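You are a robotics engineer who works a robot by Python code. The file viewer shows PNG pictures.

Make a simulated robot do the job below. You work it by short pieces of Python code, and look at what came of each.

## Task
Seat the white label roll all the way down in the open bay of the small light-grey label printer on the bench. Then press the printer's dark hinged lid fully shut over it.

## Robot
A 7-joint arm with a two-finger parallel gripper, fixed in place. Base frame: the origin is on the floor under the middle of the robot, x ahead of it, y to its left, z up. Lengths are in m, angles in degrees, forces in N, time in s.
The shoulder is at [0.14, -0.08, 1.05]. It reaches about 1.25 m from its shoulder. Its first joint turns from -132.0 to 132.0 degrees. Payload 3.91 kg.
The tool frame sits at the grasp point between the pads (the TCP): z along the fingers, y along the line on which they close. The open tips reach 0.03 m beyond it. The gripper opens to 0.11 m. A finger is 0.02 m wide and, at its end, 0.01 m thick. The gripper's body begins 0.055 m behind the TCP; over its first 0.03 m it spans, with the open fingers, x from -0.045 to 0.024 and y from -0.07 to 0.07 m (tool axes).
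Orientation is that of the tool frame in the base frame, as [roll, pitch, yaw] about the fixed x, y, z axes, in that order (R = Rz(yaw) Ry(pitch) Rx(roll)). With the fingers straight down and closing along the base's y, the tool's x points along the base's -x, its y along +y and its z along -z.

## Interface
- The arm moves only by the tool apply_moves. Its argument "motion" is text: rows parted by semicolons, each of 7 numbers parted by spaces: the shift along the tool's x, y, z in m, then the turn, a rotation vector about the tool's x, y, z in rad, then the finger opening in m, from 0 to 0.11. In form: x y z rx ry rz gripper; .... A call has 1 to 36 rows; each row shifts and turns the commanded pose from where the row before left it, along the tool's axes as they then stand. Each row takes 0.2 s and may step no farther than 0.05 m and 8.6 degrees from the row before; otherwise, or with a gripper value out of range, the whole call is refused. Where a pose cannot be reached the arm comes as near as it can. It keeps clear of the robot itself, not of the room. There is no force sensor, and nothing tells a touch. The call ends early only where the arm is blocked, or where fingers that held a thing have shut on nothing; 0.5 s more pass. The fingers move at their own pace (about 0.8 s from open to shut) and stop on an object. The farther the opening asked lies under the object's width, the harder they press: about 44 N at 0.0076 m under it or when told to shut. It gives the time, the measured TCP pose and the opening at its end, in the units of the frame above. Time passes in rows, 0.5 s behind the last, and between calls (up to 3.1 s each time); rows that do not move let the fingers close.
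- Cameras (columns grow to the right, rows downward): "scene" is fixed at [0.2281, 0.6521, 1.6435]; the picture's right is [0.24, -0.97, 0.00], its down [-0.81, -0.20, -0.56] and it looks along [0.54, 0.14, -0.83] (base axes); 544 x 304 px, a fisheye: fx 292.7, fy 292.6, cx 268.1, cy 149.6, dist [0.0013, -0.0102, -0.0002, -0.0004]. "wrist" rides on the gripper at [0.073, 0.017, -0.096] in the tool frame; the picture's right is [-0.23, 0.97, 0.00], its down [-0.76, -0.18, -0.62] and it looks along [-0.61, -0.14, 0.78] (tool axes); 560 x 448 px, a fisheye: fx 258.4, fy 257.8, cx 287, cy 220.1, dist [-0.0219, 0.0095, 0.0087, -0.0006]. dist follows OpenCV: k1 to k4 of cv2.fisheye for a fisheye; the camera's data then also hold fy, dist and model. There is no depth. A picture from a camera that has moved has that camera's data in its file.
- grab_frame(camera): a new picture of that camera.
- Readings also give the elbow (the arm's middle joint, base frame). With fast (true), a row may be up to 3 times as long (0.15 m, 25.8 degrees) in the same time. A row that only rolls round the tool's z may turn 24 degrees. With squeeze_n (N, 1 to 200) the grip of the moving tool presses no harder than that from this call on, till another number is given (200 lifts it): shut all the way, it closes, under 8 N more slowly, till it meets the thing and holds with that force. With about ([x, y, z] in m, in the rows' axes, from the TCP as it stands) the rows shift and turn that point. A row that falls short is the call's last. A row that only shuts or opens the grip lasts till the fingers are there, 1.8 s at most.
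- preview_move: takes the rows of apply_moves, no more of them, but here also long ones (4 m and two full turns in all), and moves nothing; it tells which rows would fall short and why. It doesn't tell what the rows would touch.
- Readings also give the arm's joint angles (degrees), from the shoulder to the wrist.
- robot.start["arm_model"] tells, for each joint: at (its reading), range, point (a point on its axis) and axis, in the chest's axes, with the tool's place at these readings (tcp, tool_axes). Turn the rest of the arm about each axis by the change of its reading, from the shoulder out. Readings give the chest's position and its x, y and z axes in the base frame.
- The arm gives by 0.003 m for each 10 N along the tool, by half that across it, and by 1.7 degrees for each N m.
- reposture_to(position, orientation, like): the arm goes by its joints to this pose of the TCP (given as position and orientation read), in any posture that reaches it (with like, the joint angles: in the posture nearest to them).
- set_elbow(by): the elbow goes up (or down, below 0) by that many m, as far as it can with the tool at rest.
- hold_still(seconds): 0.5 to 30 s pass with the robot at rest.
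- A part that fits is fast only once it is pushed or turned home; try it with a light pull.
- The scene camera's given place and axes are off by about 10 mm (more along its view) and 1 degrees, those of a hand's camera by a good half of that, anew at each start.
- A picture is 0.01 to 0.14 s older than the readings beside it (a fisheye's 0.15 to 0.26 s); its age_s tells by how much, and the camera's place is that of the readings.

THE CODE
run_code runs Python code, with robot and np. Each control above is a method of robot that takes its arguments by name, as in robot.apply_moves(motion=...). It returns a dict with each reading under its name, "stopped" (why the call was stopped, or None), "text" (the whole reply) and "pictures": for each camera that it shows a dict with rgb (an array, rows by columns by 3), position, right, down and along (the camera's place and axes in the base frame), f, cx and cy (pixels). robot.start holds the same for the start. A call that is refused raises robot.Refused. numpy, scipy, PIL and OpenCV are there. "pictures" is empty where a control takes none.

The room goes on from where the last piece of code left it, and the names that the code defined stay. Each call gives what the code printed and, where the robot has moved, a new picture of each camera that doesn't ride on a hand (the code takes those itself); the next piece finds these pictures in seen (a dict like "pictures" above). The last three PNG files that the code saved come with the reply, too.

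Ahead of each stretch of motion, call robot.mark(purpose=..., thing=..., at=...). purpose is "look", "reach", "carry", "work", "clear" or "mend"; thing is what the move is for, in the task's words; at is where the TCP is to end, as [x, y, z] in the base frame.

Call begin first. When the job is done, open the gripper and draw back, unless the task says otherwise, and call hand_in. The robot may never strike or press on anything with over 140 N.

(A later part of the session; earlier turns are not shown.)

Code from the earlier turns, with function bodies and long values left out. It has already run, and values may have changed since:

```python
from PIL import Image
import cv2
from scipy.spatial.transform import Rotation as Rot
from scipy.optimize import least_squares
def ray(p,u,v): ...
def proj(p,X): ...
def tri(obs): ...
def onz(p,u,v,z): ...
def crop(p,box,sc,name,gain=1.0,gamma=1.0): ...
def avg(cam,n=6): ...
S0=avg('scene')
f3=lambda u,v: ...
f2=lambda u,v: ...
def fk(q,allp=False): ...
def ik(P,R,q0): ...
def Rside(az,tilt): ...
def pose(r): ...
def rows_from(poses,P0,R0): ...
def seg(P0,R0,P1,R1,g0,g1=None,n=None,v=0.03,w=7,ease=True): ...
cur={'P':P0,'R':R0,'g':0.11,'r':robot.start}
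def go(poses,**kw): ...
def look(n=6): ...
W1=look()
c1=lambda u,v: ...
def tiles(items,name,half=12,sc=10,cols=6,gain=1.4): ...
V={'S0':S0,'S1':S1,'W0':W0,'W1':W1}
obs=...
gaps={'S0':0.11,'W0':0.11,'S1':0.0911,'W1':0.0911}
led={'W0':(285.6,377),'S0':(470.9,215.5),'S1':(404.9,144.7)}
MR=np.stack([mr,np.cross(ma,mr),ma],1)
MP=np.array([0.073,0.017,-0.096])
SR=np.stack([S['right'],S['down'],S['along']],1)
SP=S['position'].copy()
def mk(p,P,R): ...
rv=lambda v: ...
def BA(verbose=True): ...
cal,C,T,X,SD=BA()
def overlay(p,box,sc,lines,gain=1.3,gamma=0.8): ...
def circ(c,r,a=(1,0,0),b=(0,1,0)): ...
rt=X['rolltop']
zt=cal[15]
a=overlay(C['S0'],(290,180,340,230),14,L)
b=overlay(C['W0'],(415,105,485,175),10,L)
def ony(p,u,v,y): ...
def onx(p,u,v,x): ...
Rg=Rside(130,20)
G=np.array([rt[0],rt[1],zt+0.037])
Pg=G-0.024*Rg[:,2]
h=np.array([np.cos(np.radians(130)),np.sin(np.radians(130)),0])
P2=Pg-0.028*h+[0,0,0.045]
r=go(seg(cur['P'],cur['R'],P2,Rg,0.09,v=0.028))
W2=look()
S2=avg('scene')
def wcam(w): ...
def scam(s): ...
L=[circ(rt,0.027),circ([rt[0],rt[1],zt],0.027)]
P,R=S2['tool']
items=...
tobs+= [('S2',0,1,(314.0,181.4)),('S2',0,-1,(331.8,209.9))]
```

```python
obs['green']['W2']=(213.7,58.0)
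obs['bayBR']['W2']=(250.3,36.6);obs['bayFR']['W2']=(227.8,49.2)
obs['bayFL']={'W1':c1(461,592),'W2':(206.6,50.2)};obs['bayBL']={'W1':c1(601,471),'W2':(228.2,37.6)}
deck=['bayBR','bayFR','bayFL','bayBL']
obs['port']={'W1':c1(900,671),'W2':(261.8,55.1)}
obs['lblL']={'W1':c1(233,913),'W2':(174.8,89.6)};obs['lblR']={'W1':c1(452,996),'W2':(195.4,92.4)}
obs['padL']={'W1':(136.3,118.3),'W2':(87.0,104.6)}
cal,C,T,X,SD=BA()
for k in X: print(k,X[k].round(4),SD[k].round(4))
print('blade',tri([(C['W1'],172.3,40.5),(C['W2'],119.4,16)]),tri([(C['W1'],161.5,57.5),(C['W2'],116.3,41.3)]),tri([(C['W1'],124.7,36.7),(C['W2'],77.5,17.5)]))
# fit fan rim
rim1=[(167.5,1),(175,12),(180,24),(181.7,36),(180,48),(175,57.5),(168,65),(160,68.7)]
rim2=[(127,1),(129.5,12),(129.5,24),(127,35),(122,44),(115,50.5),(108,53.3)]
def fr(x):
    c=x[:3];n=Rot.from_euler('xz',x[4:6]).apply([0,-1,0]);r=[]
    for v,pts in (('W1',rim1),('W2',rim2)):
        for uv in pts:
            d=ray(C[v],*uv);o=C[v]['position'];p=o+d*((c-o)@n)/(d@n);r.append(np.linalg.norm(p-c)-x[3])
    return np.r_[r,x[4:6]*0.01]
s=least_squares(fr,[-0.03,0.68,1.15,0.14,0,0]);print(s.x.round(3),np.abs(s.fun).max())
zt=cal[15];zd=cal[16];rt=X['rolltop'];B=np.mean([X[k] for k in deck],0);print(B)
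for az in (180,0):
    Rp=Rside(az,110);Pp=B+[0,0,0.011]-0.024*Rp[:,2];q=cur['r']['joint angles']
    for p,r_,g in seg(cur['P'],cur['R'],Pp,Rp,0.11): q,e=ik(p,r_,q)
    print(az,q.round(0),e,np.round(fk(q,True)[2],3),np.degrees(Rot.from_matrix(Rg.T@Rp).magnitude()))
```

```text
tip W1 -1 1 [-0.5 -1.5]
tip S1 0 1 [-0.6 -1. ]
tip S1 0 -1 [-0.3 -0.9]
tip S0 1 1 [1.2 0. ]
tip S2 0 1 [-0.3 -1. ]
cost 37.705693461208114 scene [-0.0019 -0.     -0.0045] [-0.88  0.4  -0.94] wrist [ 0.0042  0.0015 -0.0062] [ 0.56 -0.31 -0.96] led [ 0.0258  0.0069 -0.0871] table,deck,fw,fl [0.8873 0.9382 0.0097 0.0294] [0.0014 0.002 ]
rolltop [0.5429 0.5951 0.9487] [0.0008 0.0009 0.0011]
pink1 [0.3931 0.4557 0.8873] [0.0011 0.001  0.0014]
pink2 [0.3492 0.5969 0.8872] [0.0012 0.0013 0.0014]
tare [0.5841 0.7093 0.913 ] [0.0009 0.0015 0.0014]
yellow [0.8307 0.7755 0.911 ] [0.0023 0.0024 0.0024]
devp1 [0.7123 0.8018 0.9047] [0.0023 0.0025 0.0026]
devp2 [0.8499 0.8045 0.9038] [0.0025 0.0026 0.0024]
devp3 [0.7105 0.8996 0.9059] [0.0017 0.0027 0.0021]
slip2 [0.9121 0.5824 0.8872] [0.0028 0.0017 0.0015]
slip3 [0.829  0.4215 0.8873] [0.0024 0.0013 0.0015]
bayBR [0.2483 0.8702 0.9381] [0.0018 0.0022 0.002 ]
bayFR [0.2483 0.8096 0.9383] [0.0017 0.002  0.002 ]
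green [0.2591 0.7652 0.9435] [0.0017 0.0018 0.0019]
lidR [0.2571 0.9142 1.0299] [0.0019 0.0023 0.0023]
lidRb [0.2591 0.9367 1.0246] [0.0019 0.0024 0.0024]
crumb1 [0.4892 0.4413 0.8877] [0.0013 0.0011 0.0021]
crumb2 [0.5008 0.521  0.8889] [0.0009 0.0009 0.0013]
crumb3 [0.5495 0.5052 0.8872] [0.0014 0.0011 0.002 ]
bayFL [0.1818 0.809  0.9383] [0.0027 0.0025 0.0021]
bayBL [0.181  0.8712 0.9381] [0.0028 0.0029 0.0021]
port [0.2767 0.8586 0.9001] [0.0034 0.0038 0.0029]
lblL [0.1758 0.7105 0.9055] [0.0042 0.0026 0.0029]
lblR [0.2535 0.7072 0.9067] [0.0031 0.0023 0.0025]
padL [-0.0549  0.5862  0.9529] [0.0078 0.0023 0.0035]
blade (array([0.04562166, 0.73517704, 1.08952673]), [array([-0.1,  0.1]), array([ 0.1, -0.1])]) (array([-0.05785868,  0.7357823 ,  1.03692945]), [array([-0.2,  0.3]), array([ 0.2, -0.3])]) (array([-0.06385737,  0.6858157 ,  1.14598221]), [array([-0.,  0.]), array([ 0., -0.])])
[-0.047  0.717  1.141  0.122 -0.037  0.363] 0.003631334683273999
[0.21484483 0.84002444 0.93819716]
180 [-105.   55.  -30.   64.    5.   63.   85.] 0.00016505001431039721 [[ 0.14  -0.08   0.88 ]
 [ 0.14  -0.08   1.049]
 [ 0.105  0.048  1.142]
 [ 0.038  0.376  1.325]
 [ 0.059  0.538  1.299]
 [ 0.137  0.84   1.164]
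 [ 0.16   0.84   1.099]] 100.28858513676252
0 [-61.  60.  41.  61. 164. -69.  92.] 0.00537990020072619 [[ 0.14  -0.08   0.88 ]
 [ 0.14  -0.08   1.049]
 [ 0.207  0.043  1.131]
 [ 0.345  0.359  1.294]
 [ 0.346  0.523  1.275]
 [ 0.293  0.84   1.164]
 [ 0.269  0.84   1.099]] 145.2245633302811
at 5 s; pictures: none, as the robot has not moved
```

```python
G=np.array([rt[0],rt[1],zt+0.039]);Pg=G-0.0235*Rg[:,2]
robot.mark(purpose='reach',thing='white label roll',at=Pg.round(4).tolist())
ps=seg(cur['P'],cur['R'],Pg,Rg,0.09,0.072,n=5)+[(Pg,Rg,0.072),(Pg,Rg,0.04)]
r=go(ps,squeeze_n=30)
W3=look();S3=avg('scene');S3['tool']=W3['tool']
L=[circ(rt,0.027),circ([rt[0],rt[1],zt],0.027)]
Image.fromarray(overlay(wcam(W3),(180,80,400,280),5,L,1.3,0.8)).save('a.png')
Image.fromarray(overlay(scam(S3),(280,150,380,240),9,L,1.3,0.8)).save('b.png')
```

```text
t 8.3 stopped None pos [0.5574, 0.5784, 0.9335] ori [-179.8, -70.0, 129.6] gap 0.0532 q [-38.7, 46.8, 6.3, 98.7, 77.9, 68.1, 37.5]
  err mm [ 0.4  0.2 -0.8] deg [-0.04  0.05 -0.21]
at 8 s; pictures: scene, a.png, b.png
```

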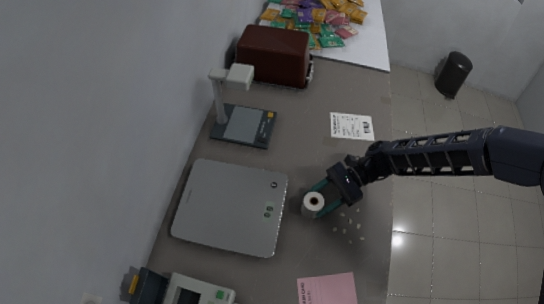

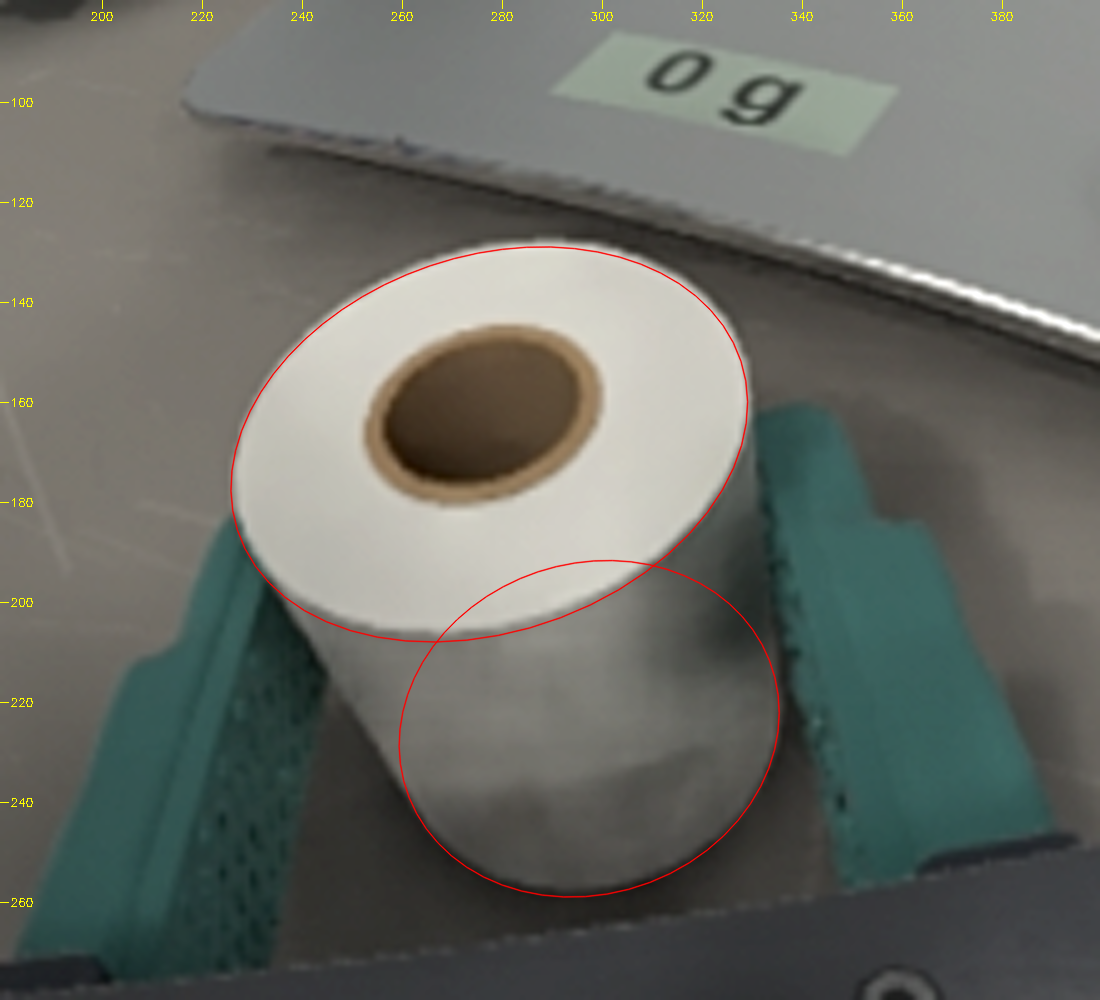

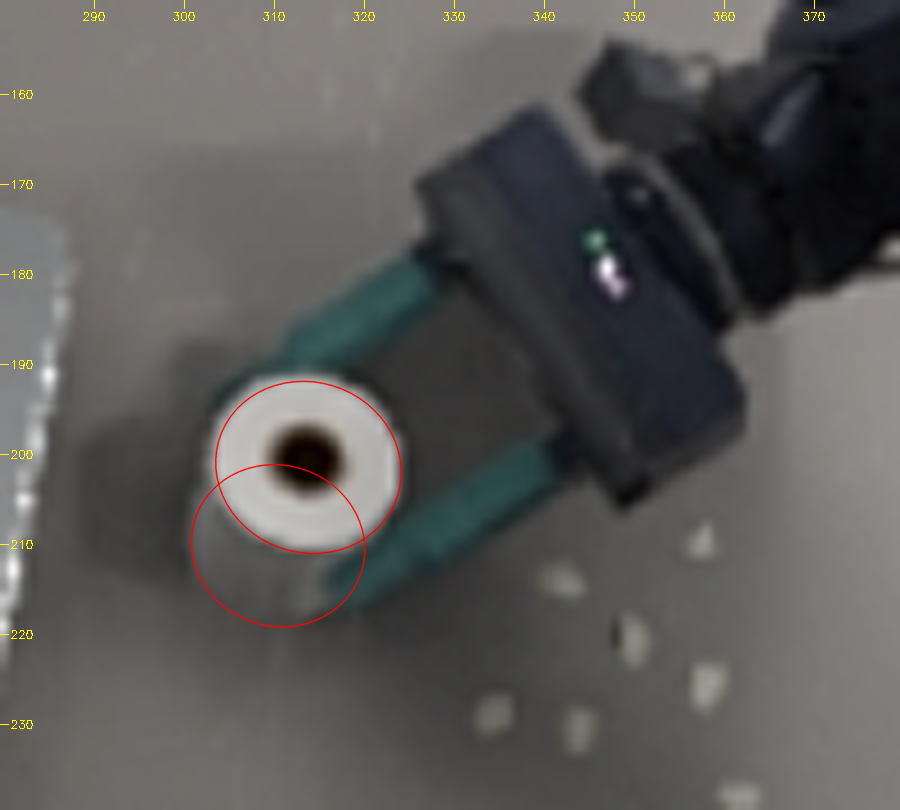

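```python
Pt,Rt=W3['tool'];w=wcam(W3)
top=onz(w,276.3,162.0,rt[2]);top_t=Rt.T@(top-Pt);ax_t=Rt.T@np.array([0,0,1.]);Lr=0.061
cen_t=top_t-ax_t*Lr/2;print('roll in tool',top_t,ax_t,cen_t)
wt=mk(W3,MP+cal[6:9],rv(cal[9:12])@MR)
print('body corners',[onx(wt,*f2(*uv),0.024).round(4) for uv in [(258,565),(890,478),(222,648),(950,582)]],[onx(wt,*f2(*uv),0.025).round(4) for uv in [(176,790),(1020,765)]])
def hand_pts(g):
    pts=[]
    for x in np.linspace(-.045,.025,8):
        for y in np.linspace(-.065,.065,8):
            for z in (-.055,-.07,-.085,-.11): pts.append([x,y,z])
    for x in (-.01,.01):
        for s in (-1,1):
            for z,t in ((.03,.01),(.015,.01),(0,.015),(-.03,.015),(.03,0),(0,0)): pts.append([x,s*(g/2+t),z])
    for d in np.array(np.meshgrid([-1,1],[-1,1],[-1,1])).reshape(3,-1).T: pts.append(np.array([.085,.02,-.11])+d*.022)
    return np.array(pts)
def boxd(p,a,b): return np.linalg.norm(np.maximum(np.maximum(np.array(a)-p,p-np.array(b)),0),axis=1).min()
Rp=Rside(0,110)
Chov=np.array([B[0]+0.005,B[1]-0.02,zd+0.027+0.035]);Ph=Chov-Rp@cen_t
qa=np.array(cur['r']['joint angles']);qb,e=ik(Ph,Rp,[-78,48,5,66,-20,63,-90]);print(qb.round(0),e)
N=32;Ca=cur['P']+cur['R']@cen_t
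cp=[Ca,Ca+[0,0,0.17],Chov+[0.10,-0.14,0.07],Chov]
Ea=Rot.from_matrix(cur['R']@fk(qa)[1].T).as_rotvec()
path=[]
for i in range(1,N+1):
    s=i/N;sp=0.75*s+0.25*(3*s*s-2*s**3)
    c=(1-sp)**3*cp[0]+3*sp*(1-sp)**2*cp[1]+3*sp*sp*(1-sp)*cp[2]+sp**3*cp[3]
    wts=np.ones(N);wts[:4]=[0,.25,.55,.85];wts[-3:]=[.8,.5,.2];so=wts[:i].sum()/wts.sum()
    R=Rot.from_matrix(rv(Ea*(1-so))@fk(qa+(qb-qa)*so)[1]).as_matrix()
    if i==N:R=Rp
    path.append((c-R@cen_t,R,0.04))
q=qa;Pp_,Rp_=cur['P'],cur['R']
for P,R,g in path:
    q,e=ik(P,R,q);hp=hand_pts(.054)@R.T+P;c=P+R@cen_t
    print(c.round(3),q.round(0),round(np.linalg.norm(P-Pp_),3),np.degrees(Rot.from_matrix(Rp_.T@R).magnitude()).round(1),'minz',hp[:,2].min().round(3),'lid',boxd(hp,(.17,.89,.94),(.26,.94,1.045)).round(3),'prn',boxd(hp,(.15,.73,.88),(.28,.9,.95)).round(3),'scale',boxd(hp,(.37,.66,.88),(.64,.97,.915)).round(3));Pp_,Rp_=P,R
print(robot.preview_move(motion=rows_from(path,cur['P'],cur['R']))['text'])
```

```text
roll in tool [ 2.21112612e-02 -2.21269026e-05  1.62591289e-02] [ 0.93969262 -0.00119387 -0.34201806] [-6.54936377e-03  1.42862269e-05  2.66906797e-02]
body corners [array([ 0.024 , -0.0519, -0.0556]), array([ 0.024 ,  0.0531, -0.0551]), array([ 0.024 , -0.0518, -0.0735]), array([ 0.024 ,  0.0537, -0.0743])] [array([ 0.025 , -0.0492, -0.0988]), array([ 0.025 ,  0.0522, -0.0987])]
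[-68.  51.  23.  64.   3.  70. -98.] 0.0006283201321335244
[0.542 0.596 0.931] [-39.  46.   6.  99.  78.  68.  38.] 0.012 0.0 minz 0.923 lid 0.398 prn 0.274 scale 0.041
[0.541 0.596 0.943] [-39.  45.   6.  99.  77.  69.  38.] 0.012 2.0 minz 0.934 lid 0.397 prn 0.273 scale 0.045
[0.539 0.597 0.955] [-39.  44.   6.  98.  75.  70.  36.] 0.012 4.3 minz 0.943 lid 0.396 prn 0.273 scale 0.052
[0.535 0.598 0.966] [-39.  44.   6.  97.  72.  71.  33.] 0.012 6.7 minz 0.951 lid 0.39 prn 0.272 scale 0.062
[0.531 0.6   0.977] [-40.  43.   7.  95.  69.  72.  28.] 0.012 7.9 minz 0.958 lid 0.382 prn 0.272 scale 0.074
[0.526 0.602 0.988] [-40.  43.   7.  94.  66.  73.  24.] 0.012 7.9 minz 0.966 lid 0.374 prn 0.271 scale 0.085
[0.52  0.605 0.998] [-41.  42.   7.  93.  63.  74.  19.] 0.012 7.9 minz 0.974 lid 0.365 prn 0.268 scale 0.095
[0.512 0.608 1.007] [-41.  42.   8.  92.  60.  75.  14.] 0.012 7.9 minz 0.982 lid 0.355 prn 0.261 scale 0.103
[0.504 0.612 1.016] [-42.  41.   9.  91.  57.  76.   9.] 0.013 7.9 minz 0.99 lid 0.345 prn 0.253 scale 0.105
[0.494 0.617 1.023] [-42.  41.   9.  89.  55.  76.   4.] 0.013 7.9 minz 0.996 lid 0.335 prn 0.244 scale 0.106
[0.483 0.622 1.03 ] [-43.  41.  10.  89.  52.  77.  -1.] 0.014 7.9 minz 1.001 lid 0.324 prn 0.235 scale 0.106
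[0.472 0.627 1.036] [-44.  41.  11.  88.  50.  77.  -6.] 0.014 7.9 minz 1.006 lid 0.311 prn 0.226 scale 0.105
[0.46  0.633 1.041] [-44.  40.  12.  87.  47.  77. -11.] 0.015 7.9 minz 1.01 lid 0.298 prn 0.215 scale 0.104
[0.446 0.64  1.045] [-45.  40.  13.  86.  45.  77. -16.] 0.015 7.9 minz 1.013 lid 0.286 prn 0.204 scale 0.104
[0.433 0.647 1.048] [-46.  40.  14.  85.  42.  77. -22.] 0.016 7.9 minz 1.016 lid 0.273 prn 0.192 scale 0.104
[0.419 0.655 1.05 ] [-47.  40.  15.  84.  40.  77. -27.] 0.016 7.9 minz 1.019 lid 0.261 prn 0.181 scale 0.104
[0.404 0.664 1.051] [-48.  40.  16.  83.  37.  76. -32.] 0.017 7.8 minz 1.021 lid 0.249 prn 0.169 scale 0.106
[0.389 0.673 1.051] [-49.  41.  17.  82.  35.  76. -37.] 0.017 7.8 minz 1.021 lid 0.238 prn 0.157 scale 0.106
[0.374 0.682 1.051] [-50.  41.  18.  81.  32.  75. -42.] 0.018 7.8 minz 1.021 lid 0.227 prn 0.144 scale 0.106
[0.36  0.692 1.049] [-52.  41.  19.  80.  29.  75. -46.] 0.018 7.8 minz 1.02 lid 0.216 prn 0.129 scale 0.105
[0.345 0.702 1.048] [-53.  42.  20.  79.  27.  74. -51.] 0.018 7.8 minz 1.019 lid 0.202 prn 0.115 scale 0.104
[0.33  0.712 1.045] [-54.  42.  21.  78.  24.  74. -56.] 0.018 7.7 minz 1.018 lid 0.183 prn 0.103 scale 0.103
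[0.316 0.723 1.042] [-55.  43.  21.  77.  21.  73. -61.] 0.018 7.7 minz 1.016 lid 0.162 prn 0.093 scale 0.104
[0.303 0.734 1.038] [-57.  44.  22.  76.  19.  73. -66.] 0.018 7.7 minz 1.014 lid 0.142 prn 0.083 scale 0.106
[0.29  0.745 1.034] [-58.  45.  23.  74.  16.  72. -70.] 0.018 7.7 minz 1.012 lid 0.121 prn 0.073 scale 0.11
[0.277 0.756 1.03 ] [-59.  46.  24.  73.  13.  72. -75.] 0.018 7.6 minz 1.01 lid 0.1 prn 0.065 scale 0.115
[0.266 0.767 1.025] [-61.  46.  24.  71.  10.  71. -80.] 0.017 7.6 minz 1.008 lid 0.082 prn 0.059 scale 0.122
[0.255 0.778 1.02 ] [-62.  47.  25.  70.   7.  71. -85.] 0.017 7.6 minz 1.005 lid 0.069 prn 0.055 scale 0.129
[0.245 0.789 1.015] [-63.  48.  25.  69.   4.  70. -90.] 0.016 7.5 minz 1.003 lid 0.059 prn 0.053 scale 0.137
[0.236 0.8   1.01 ] [-64.  49.  26.  67.   2.  70. -93.] 0.016 6.0 minz 1.0 lid 0.048 prn 0.05 scale 0.145
[0.227 0.81  1.005] [-66.  50.  26.  66.   1.  70. -96.] 0.015 3.7 minz 0.996 lid 0.036 prn 0.046 scale 0.151
[0.22 0.82 1.  ] [-67.  51.  26.  64.  -0.  70. -96.] 0.014 1.5 minz 0.991 lid 0.026 prn 0.041 scale 0.154
every row is in reach
at 8 s; pictures: scene
```

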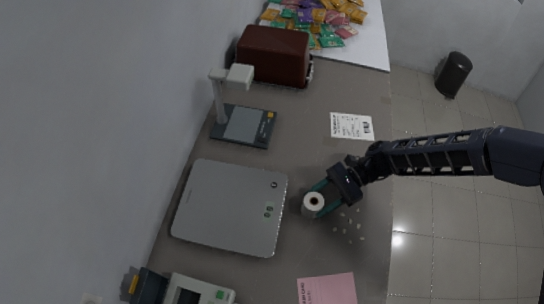

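```python
Pfin=np.array([B[0],B[1],zd+0.011])-Rp@cen_t
robot.mark(purpose='carry',thing='white label roll',at=Pfin.round(4).tolist())
r=go(path)
print(r['elbow'])
W4=look();S4=avg('scene');S4['tool']=W4['tool']
def rollL(P,R):
    a=R@ax_t;b=R[:,1];c=np.cross(a,b);t=P+R@top_t
    return [circ(t,.027,b,c),circ(t-a*Lr,.027,b,c)]
bayL=[[X[k] for k in ['bayBR','bayFR','bayFL','bayBL','bayBR']]]
L=rollL(*W4['tool'])+bayL
Image.fromarray(overlay(wcam(W4),(0,0,560,330),3,L,1.1,0.9)).save('a.png')
Image.fromarray(overlay(scam(S4),(120,214,280,304),9,L,1.3,0.8)).save('b.png')
```

```text
t 15.2 stopped None pos [0.2376, 0.8221, 1.0218] ori [-180.0, 20.0, 0.0] gap 0.0532 q [-66.9, 51.6, 25.2, 63.5, 0.5, 69.9, -96.6]
  err mm [ 2.5  2.1 -1.2] deg [ 0. -0. -0.]
[0.2984, 0.3405, 1.3531]
at 15 s; pictures: scene, a.png, b.png
```

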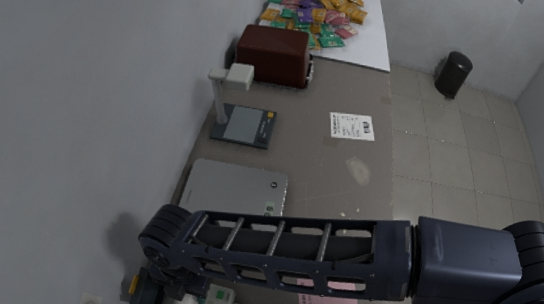

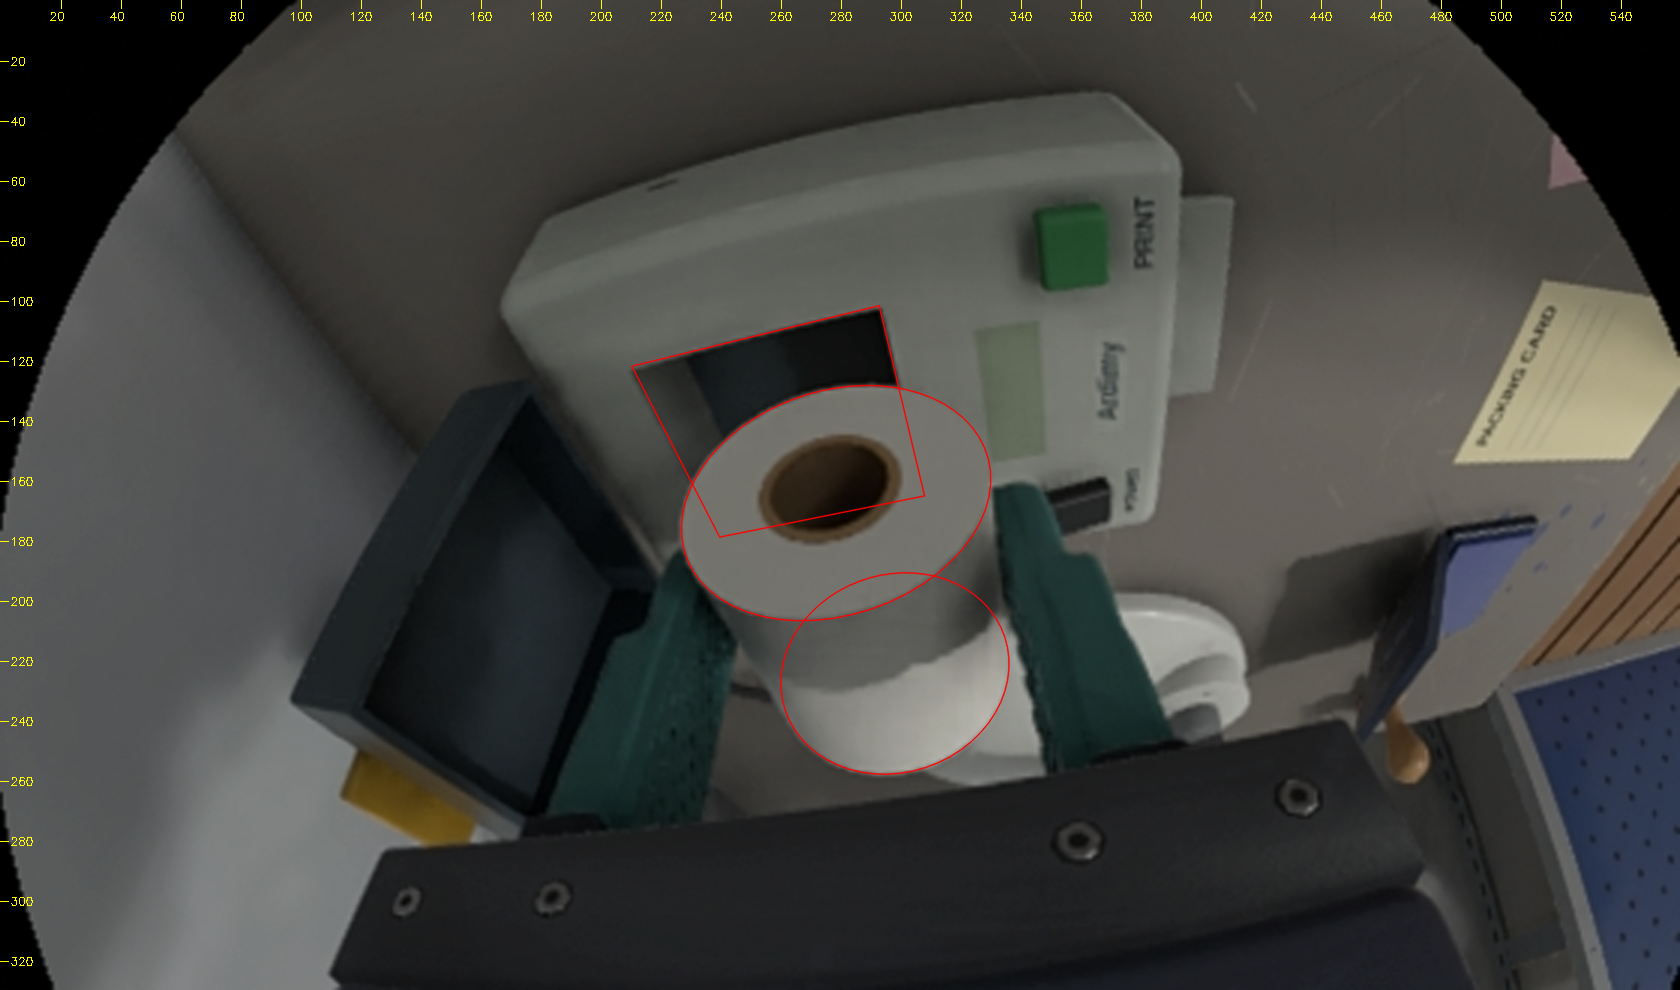

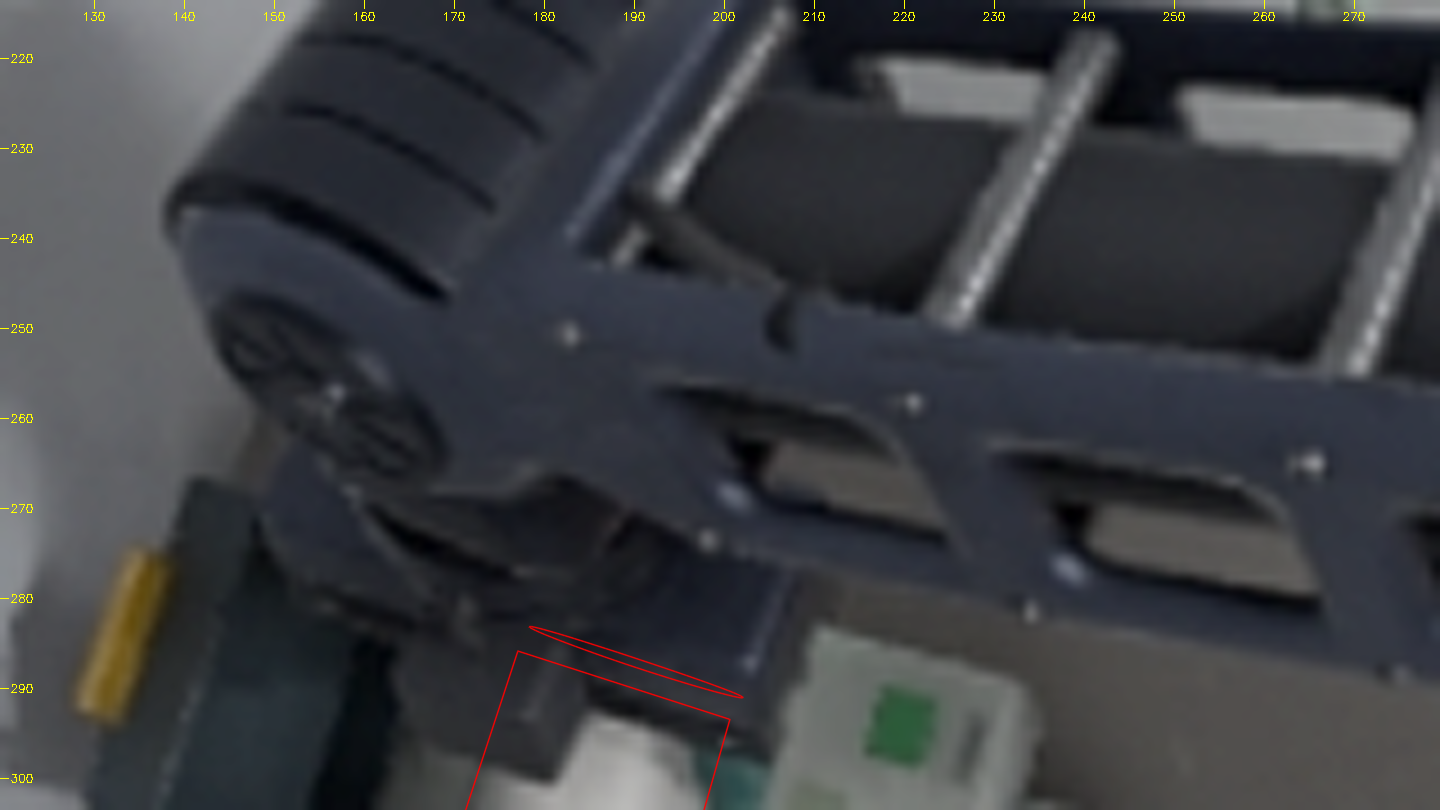

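```python
def campose(w):
    Rc=np.stack([w['right'],w['down'],w['along']],1)@MR.T;Rc=Rot.from_matrix(Rc).as_matrix();return w['position']-Rc@MP,Rc
def fused(w):
    Pc,Rc=campose(w);Pm,Rm=pose(cur['r']);Pq,Rq=fk(cur['r']['joint angles'])
    print('dev mm: read',((Pm-cur['P'])*1e3).round(1),'cam',((Pc-cur['P'])*1e3).round(1),'fk',((Pq-cur['P'])*1e3).round(1))
    return (Pc+Pm+2*(cur['P']+[0,0,-.0008]))/4,Rot.from_matrix([Rc,Rm,cur['R']]).mean().as_matrix()
W4['tool']=fused(W4);V['W4']=W4
g3=lambda u,v:((u+.5)/3-.5,(v+.5)/3-.5)
cand={'bayBR':g3(632,368),'bayFR':g3(880,308),'green':g3(1075,254),'port':g3(662,185),'lblR':g3(1234,197),'lblL':g3(1213,392),'lidR':g3(355,708),'lidRb':g3(289,698),'lidH':g3(529,379),'lidHb':g3(466,390),'tab1':g3(340,797),'tab2':g3(358,750),'tab3':g3(380,800),'dispFR':g3(1039,320),'dispBR':g3(975,330),'dispBL':g3(991,464),'dispFL':g3(1046,456)}
tiles([(k,W4,*uv) for k,uv in cand.items()],'a.png')
crop(W4,(85,105,255,295),6,'b.png',2.5,0.7)
```

```text
dev mm: read [ 2.5  2.1 -1.2] cam [ 2.1  1.1 -0.1] fk [ 1.1  1.9 -1.4]
at 15 s; pictures: a.png, b.png
```

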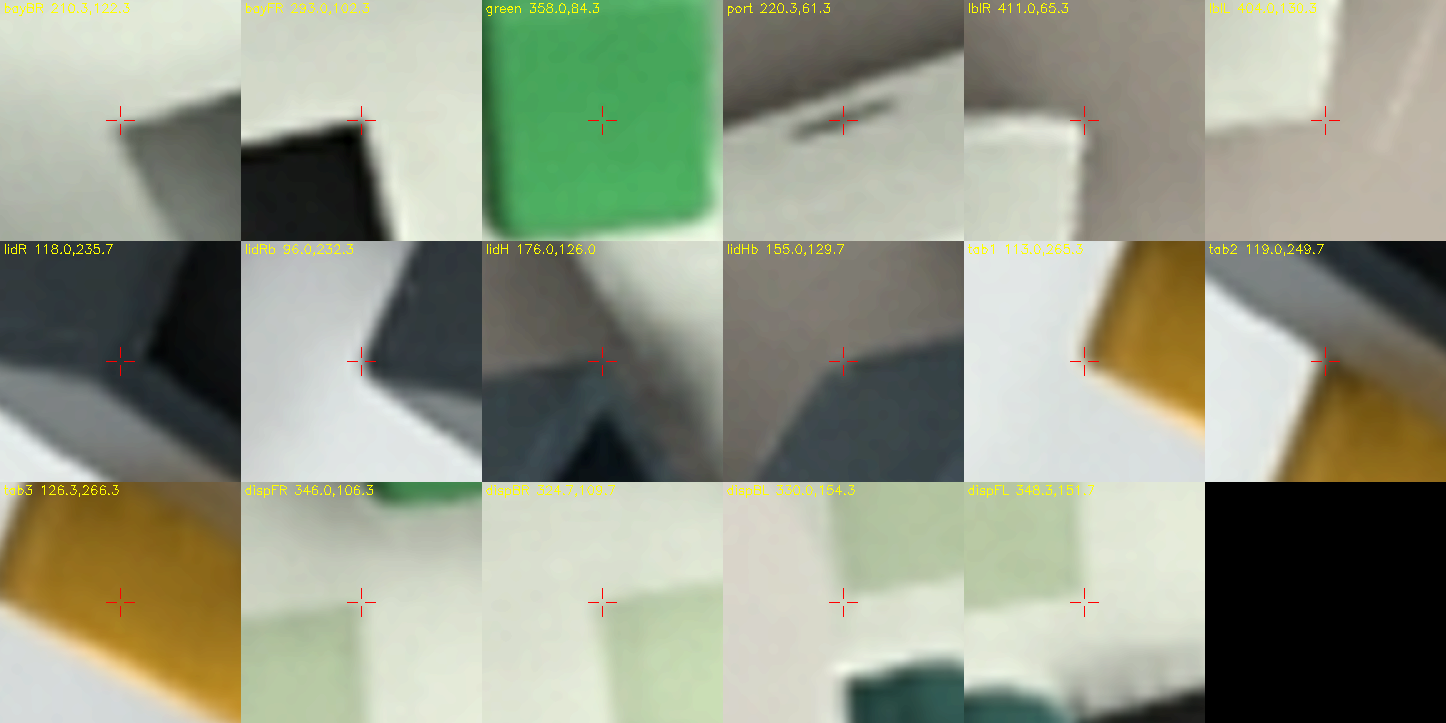

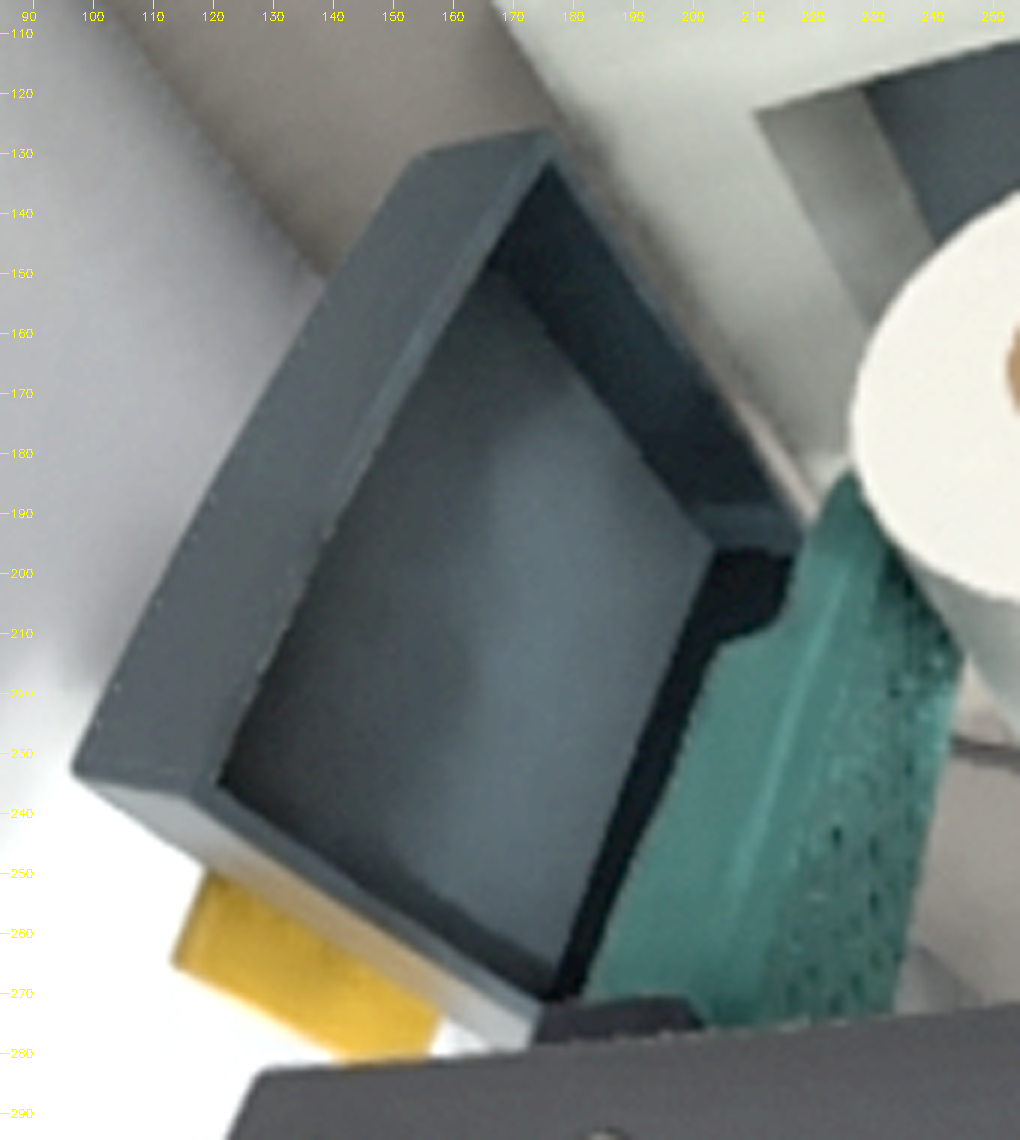

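```python
W4['tool']=(cur['P']+[.0016,.0014,-.0009],W4['tool'][1])
obs['bayBR']['W4']=(209.8,123.1);obs['bayFR']['W4']=(293.4,102.4);obs['green']['W4']=(358.1,84.0);obs['port']['W4']=(220.2,61.3);obs['lblR']['W4']=(411.2,66.0);obs['lblL']['W4']=(404.0,130.2)
obs['lidR']['W4']=(115.8,236.8);obs['lidRb']['W4']=(96.0,233.4)
obs['lidH']={'W4':(175.5,125.5),'W2':(259.8,30.0),'W1':(303.2,63.2)}
obs['lidHb']={'W4':(154.0,130.3),'W2':(268.0,29.6),'W1':(309.3,61.5)}
obs['tab1']={'W4':(112.9,265.4),'W1':(300.7,20.4),'S0':(134,273.7)}
cal,C,T,X,SD=BA()
for k in list(X): 
    if k[:3] in ('bay','lid','gre','tab','rol','lbl'):print(k,X[k].round(4),SD[k].round(4))
zt=cal[15];zd=cal[16]
print('tool4 - cmd',(T['W4'][0]-cur['P']).round(4),np.degrees(Rot.from_matrix(T['W4'][1]@cur['R'].T).as_rotvec()))
print('disp',[onz(C['W4'],*uv,zd).round(4) for uv in [(346,106.3),(324,109.5),(330,153.8),(348.3,151.0),(229.5,160),(298.8,127)]])
print('floor',ony(C['W4'],228.3,119.5,X['bayBR'][1]))
# roll in the hand, from its rim
wt=mk(W4,MP+cal[6:9],rv(cal[9:12])@MR)
def core_edge(w,c0):
    im=w['rgb'].astype(np.float32);b=im[:,:,2];pts=[]
    for a in np.linspace(0,2*np.pi,36,endpoint=False):
        rr=np.arange(10,32,.1);u=c0[0]+rr*np.cos(a);v=c0[1]+rr*np.sin(a)
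        pr=cv2.remap(b,u.astype(np.float32)[None],v.astype(np.float32)[None],cv2.INTER_CUBIC)[0]
        hi_=np.percentile(pr,90);i=np.argmax(pr>0.72*hi_);pts.append((u[i],v[i]))
    return pts
for w in (W3,W4):
    pts=core_edge(w,(276.3,162.5));Q=[]
    for uv in pts:
        d=ray(wt,*uv);o=wt['position'];Q.append(o+d*((top_t-o)@ax_t)/(d@ax_t))
    Q=np.array(Q);s=least_squares(lambda x:np.r_[np.linalg.norm(Q-x[:3],axis=1)-x[3],(x[:3]-top_t)@ax_t],np.r_[top_t,.012]);print(s.x.round(4),s.fun.std())
top_t=s.x[:3];cen_t=top_t-ax_t*Lr/2
```

```text
lidH W1 [0.7 0.1]
tip W1 -1 1 [-0.5 -1.3]
tip S1 0 1 [-0.6 -1.1]
tip S1 0 -1 [-0.4 -0.9]
tip S0 1 1 [ 1.1 -0.1]
tip S2 0 1 [-0.2 -1. ]
cost 50.38845448531552 scene [-0.0027 -0.0005 -0.0042] [-0.87  0.39 -0.85] wrist [ 0.0042  0.0014 -0.0062] [ 0.58 -0.29 -1.03] led [ 0.0258  0.0069 -0.0871] table,deck,fw,fl [0.8875 0.939  0.0097 0.0296] [0.0011 0.0013]
rolltop [0.5424 0.5952 0.9488] [0.0007 0.0007 0.001 ]
bayBR [0.2472 0.8703 0.9389] [0.0011 0.001  0.0013]
bayFR [0.2477 0.8089 0.9392] [0.001  0.0008 0.0012]
green [0.258  0.765  0.9443] [0.0009 0.0007 0.0012]
lidR [0.2569 0.9151 1.0298] [0.0013 0.0014 0.0012]
lidRb [0.2577 0.9362 1.0249] [0.0012 0.0015 0.0012]
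bayFL [0.1814 0.8084 0.9391] [0.0022 0.0017 0.0013]
bayBL [0.1805 0.8707 0.9389] [0.0023 0.002  0.0013]
lblL [0.1786 0.7086 0.9076] [0.0012 0.0008 0.0013]
lblR [0.2494 0.7085 0.9058] [0.001  0.0007 0.0012]
lidH [0.2577 0.8922 0.9446] [0.0013 0.0013 0.0016]
lidHb [0.2553 0.9168 0.9356] [0.0014 0.0015 0.0017]
tab1 [0.2348 0.9396 1.0364] [0.0014 0.0015 0.0012]
tool4 - cmd [ 0.0021  0.0015 -0.0014] [0.07777781 0.03091769 0.04552399]
disp [array([0.2372, 0.773 , 0.939 ]), array([0.2372, 0.7889, 0.939 ]), array([0.1914, 0.7885, 0.939 ]), array([0.1914, 0.7729, 0.939 ]), array([0.2065, 0.8702, 0.939 ]), array([0.2251, 0.8091, 0.939 ])]
floor [0.21985644 0.87025585 0.8989996 ]
[ 0.0223 -0.0003  0.0169  0.0127] 0.00010718710760113623
[ 0.0223 -0.0003  0.0168  0.0127] 0.00011311632586257341
at 15 s; pictures: none, as the robot has not moved
```

```python
B=np.array([0.2142,0.8396,zd]);off=np.array([0.0016,0.0012,-0.0012])
P5=B+[0,0,0.029]-Rp@cen_t-off
r=go(seg(cur['P'],cur['R'],P5,Rp,0.04,n=4))
W5=look();fused(W5)
def pnp(w,o,P0,R0):
    def cam(x):
        w['tool']=(P0+x[:3],rv(x[3:])@R0);return wcam(w)
    s=least_squares(lambda x:np.r_[np.concatenate([(proj(cam(x),X[k])-uv)/.4 for k,uv in o.items()]),x[:3]/.0015,x[3:]/.002],np.zeros(6),x_scale=.01)
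    cam(s.x);print('pnp',(s.x[:3]*1e3).round(1),np.degrees(s.x[3:]).round(2),s.fun.round(1));return w['tool']
L=rollL(*W5['tool'])+[[X[k] for k in ['bayBR','bayFR','bayFL','bayBL','bayBR']]]
Image.fromarray(overlay(wcam(W5),(100,0,460,300),4,L,1.5,0.8)).save('a.png')
items=[(k,W5,*proj(wcam(W5),X[k])) for k in ['bayBR','bayFR','green','port','lblR','lidH']];tiles(items,'b.png',half=16,sc=8);print([(i[0],round(i[2],1),round(i[3],1)) for i in items])
```

```text
t 16.6 stopped None pos [0.2309, 0.8388, 0.9917] ori [-180.0, 20.0, -0.1] gap 0.0532 q [-68.1, 54.7, 24.9, 61.0, -0.2, 69.2, -96.3]
  err mm [ 3.   0.7 -1. ] deg [ 0.   0.  -0.1]
dev mm: read [ 3.   0.7 -1. ] cam [ 1.1 -0.1  0. ] fk [ 2.6  0.  -1.1]
[('bayBR', np.float64(224.0), np.float64(137.2)), ('bayFR', np.float64(324.6), np.float64(115.4)), ('green', np.float64(400.7), np.float64(97.2)), ('port', np.float64(235.1), np.float64(63.1)), ('lblR', np.float64(447.9), np.float64(75.8)), ('lidH', np.float64(183.2), np.float64(140.4))]
at 17 s; pictures: scene, a.png, b.png
```

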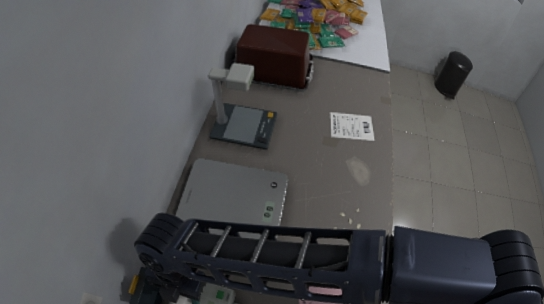

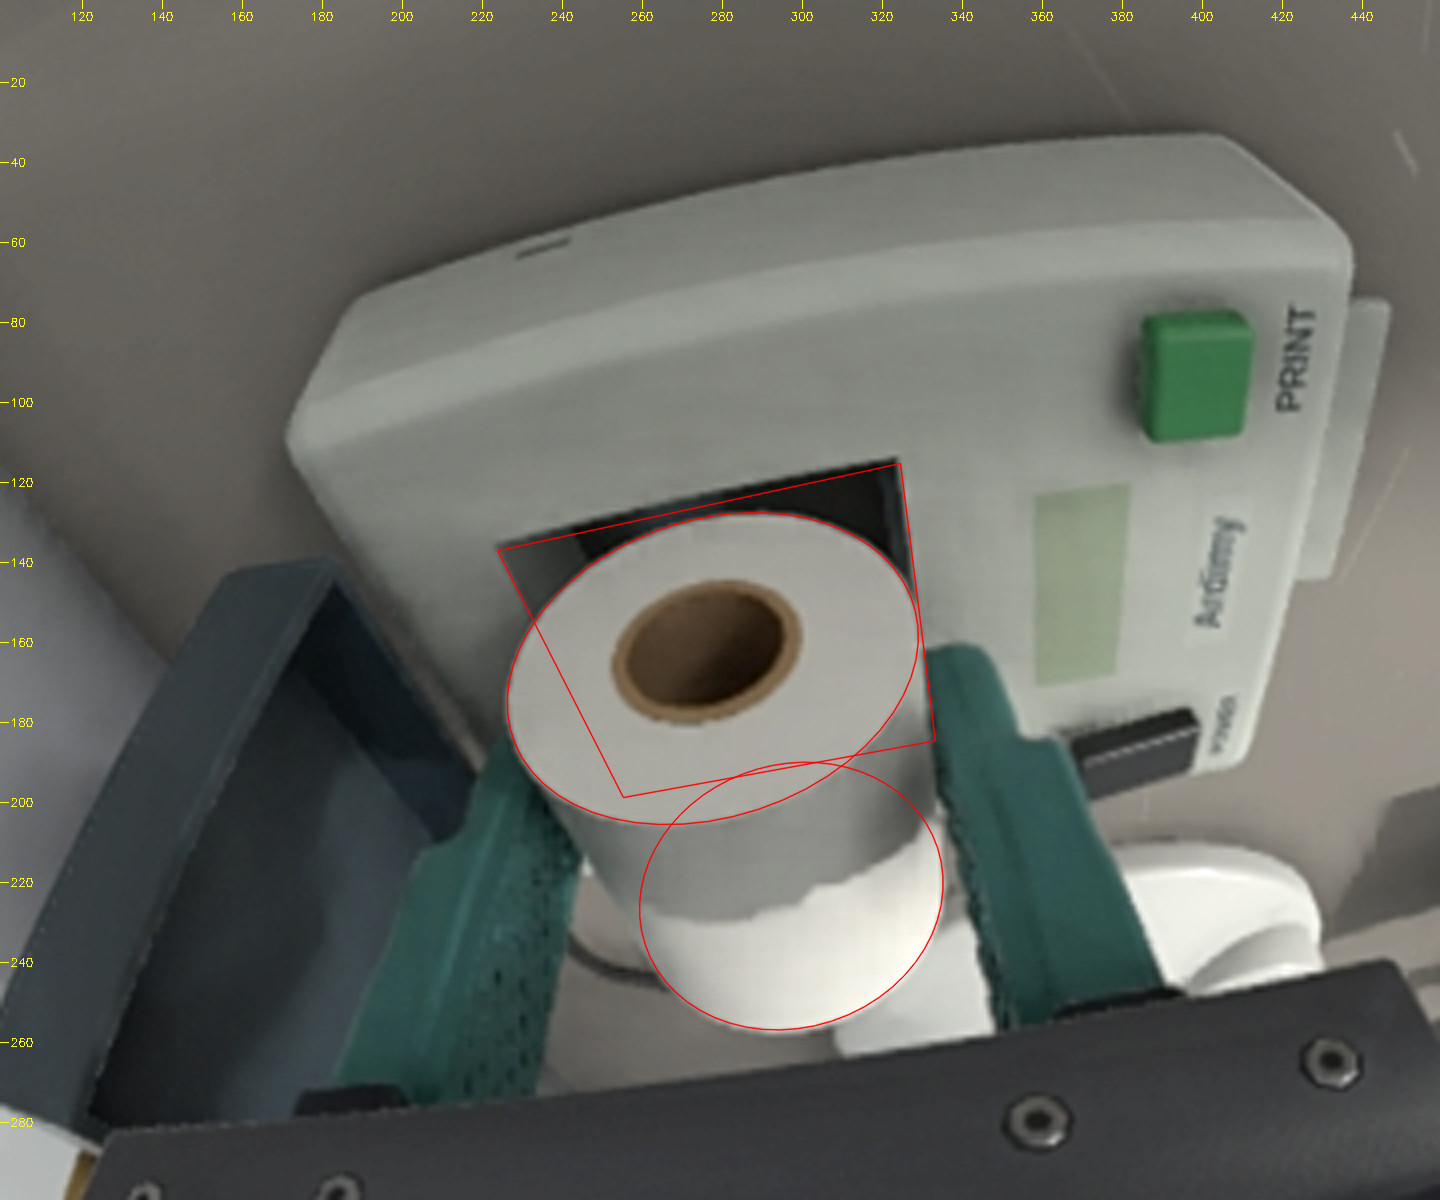

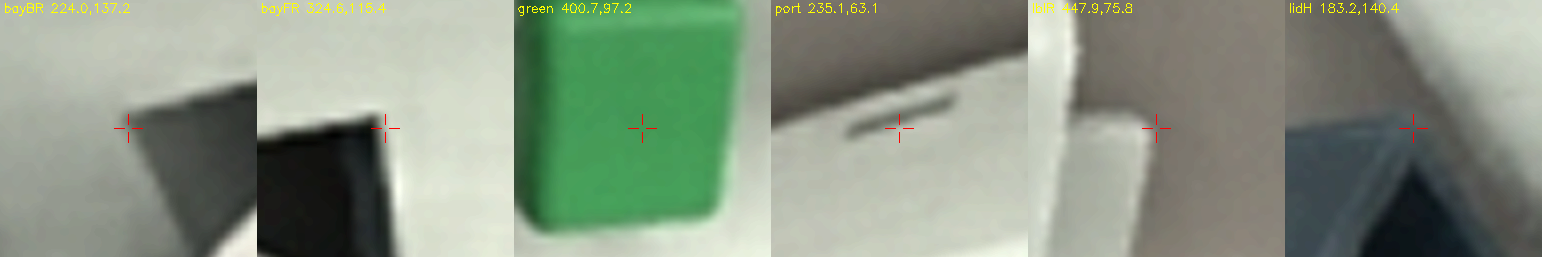

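```python
Pa,Ra=pnp(W5,{'bayBR':(223.2,135.6),'bayFR':(323.7,113.8),'green':(399.6,96.0),'port':(235.2,61.6),'lblR':(447.1,74.8),'lidH':(182.6,138.4)},cur['P']+[.002,.0005,-.0008],Rp)
c=Pa+Ra@cen_t;print('roll centre - bay',(c-B).round(4),'axis',Ra@ax_t,'tip z',(Pa+Ra@np.array([.0097,0,.0296]))[2]-zd)
d=B-c;d[2]=zd+0.0015-(Pa+Ra@np.array([.0097,0,.0296]))[2];print(d)
P6=cur['P']+d
r=go(seg(cur['P'],cur['R'],P6,Rp,0.04,n=3))
W6=look();W6['tool']=(Pa+d,Ra);fused(W6)
L=rollL(*W6['tool'])+[[X[k] for k in ['bayBR','bayFR','bayFL','bayBL','bayBR']]]
Image.fromarray(overlay(wcam(W6),(80,0,480,340),3,L,1.5,0.8)).save('a.png')
```

```text
pnp [ 0.4 -0.2  0.8] [ 0.05 -0.    0.05] [ 0.4 -0.4  0.3  0.1  0.3 -0.6 -1.2  0.4 -0.1  0.3  0.3  0.3  0.3 -0.1
  0.6  0.4 -0.   0.4]
roll centre - bay [ 0.0008 -0.0009  0.0302] axis [9.99998004e-01 1.99698245e-03 5.89463350e-05] tip z 0.02254964783631319
[-0.00082938  0.00086446 -0.02104965]
t 17.5 stopped None pos [0.2289, 0.8395, 0.9712] ori [-179.8, 20.0, -0.1] gap 0.0532 q [-68.1, 55.8, 24.9, 61.4, -0.5, 67.8, -96.5]
  err mm [ 1.8  0.5 -0.4] deg [ 0.19 -0.   -0.17]
dev mm: read [ 1.8  0.5 -0.4] cam [ 2.6  1.4 -0.3] fk [ 3.   0.4 -0.7]
at 18 s; pictures: scene, a.png
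```

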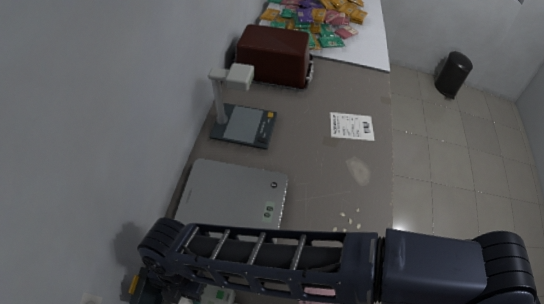

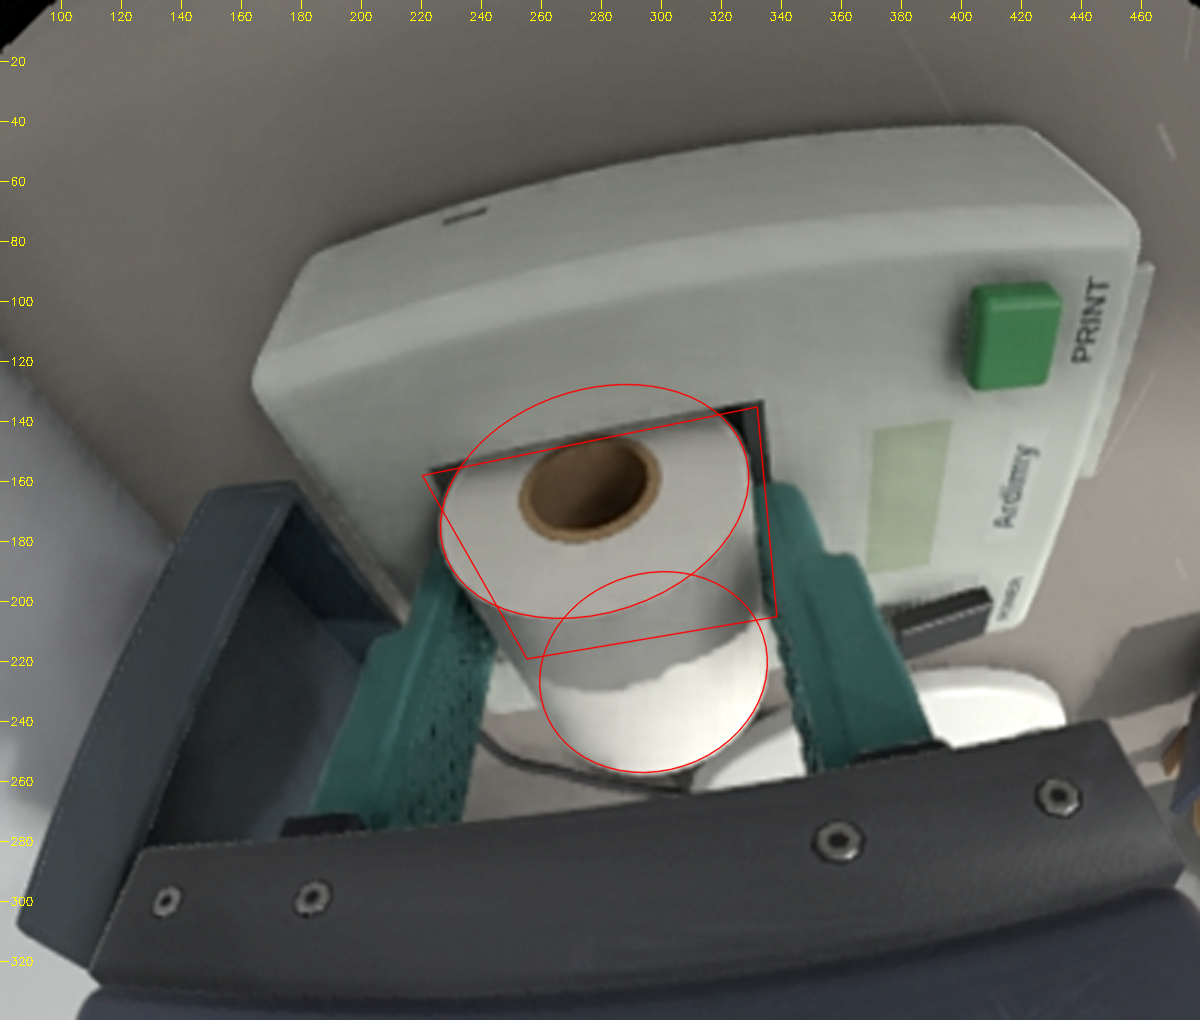

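```python
robot.mark(purpose='clear',thing='white label roll',at=cur['P'].round(4).tolist())
r=go([(cur['P'],cur['R'],0.062)])
W7=look();W7['tool']=W6['tool']
def seatL(c): return [circ(np.array(c)+[s*Lr/2,0,0],rr,(0,1,0),(0,0,1)) for s,rr in ((1,.027),(1,.0127),(-1,.027))]
L=seatL([B[0],B[1],0.926])+[[X[k] for k in ['bayBR','bayFR','bayFL','bayBL','bayBR']]]
Image.fromarray(overlay(wcam(W7),(190,100,380,270),6,L,1.5,0.8)).save('a.png')
crop(W7,(190,100,380,270),6,'b.png',1.5,0.8)
```

```text
t 18.5 stopped None pos [0.2287, 0.8398, 0.9713] ori [-180.0, 20.0, -0.1] gap 0.0619 q [-68.2, 55.9, 24.9, 61.2, -0.6, 68.0, -96.5]
  err mm [ 1.6  0.8 -0.3] deg [ 0.   0.  -0.1]
at 19 s; pictures: scene, a.png, b.png
```

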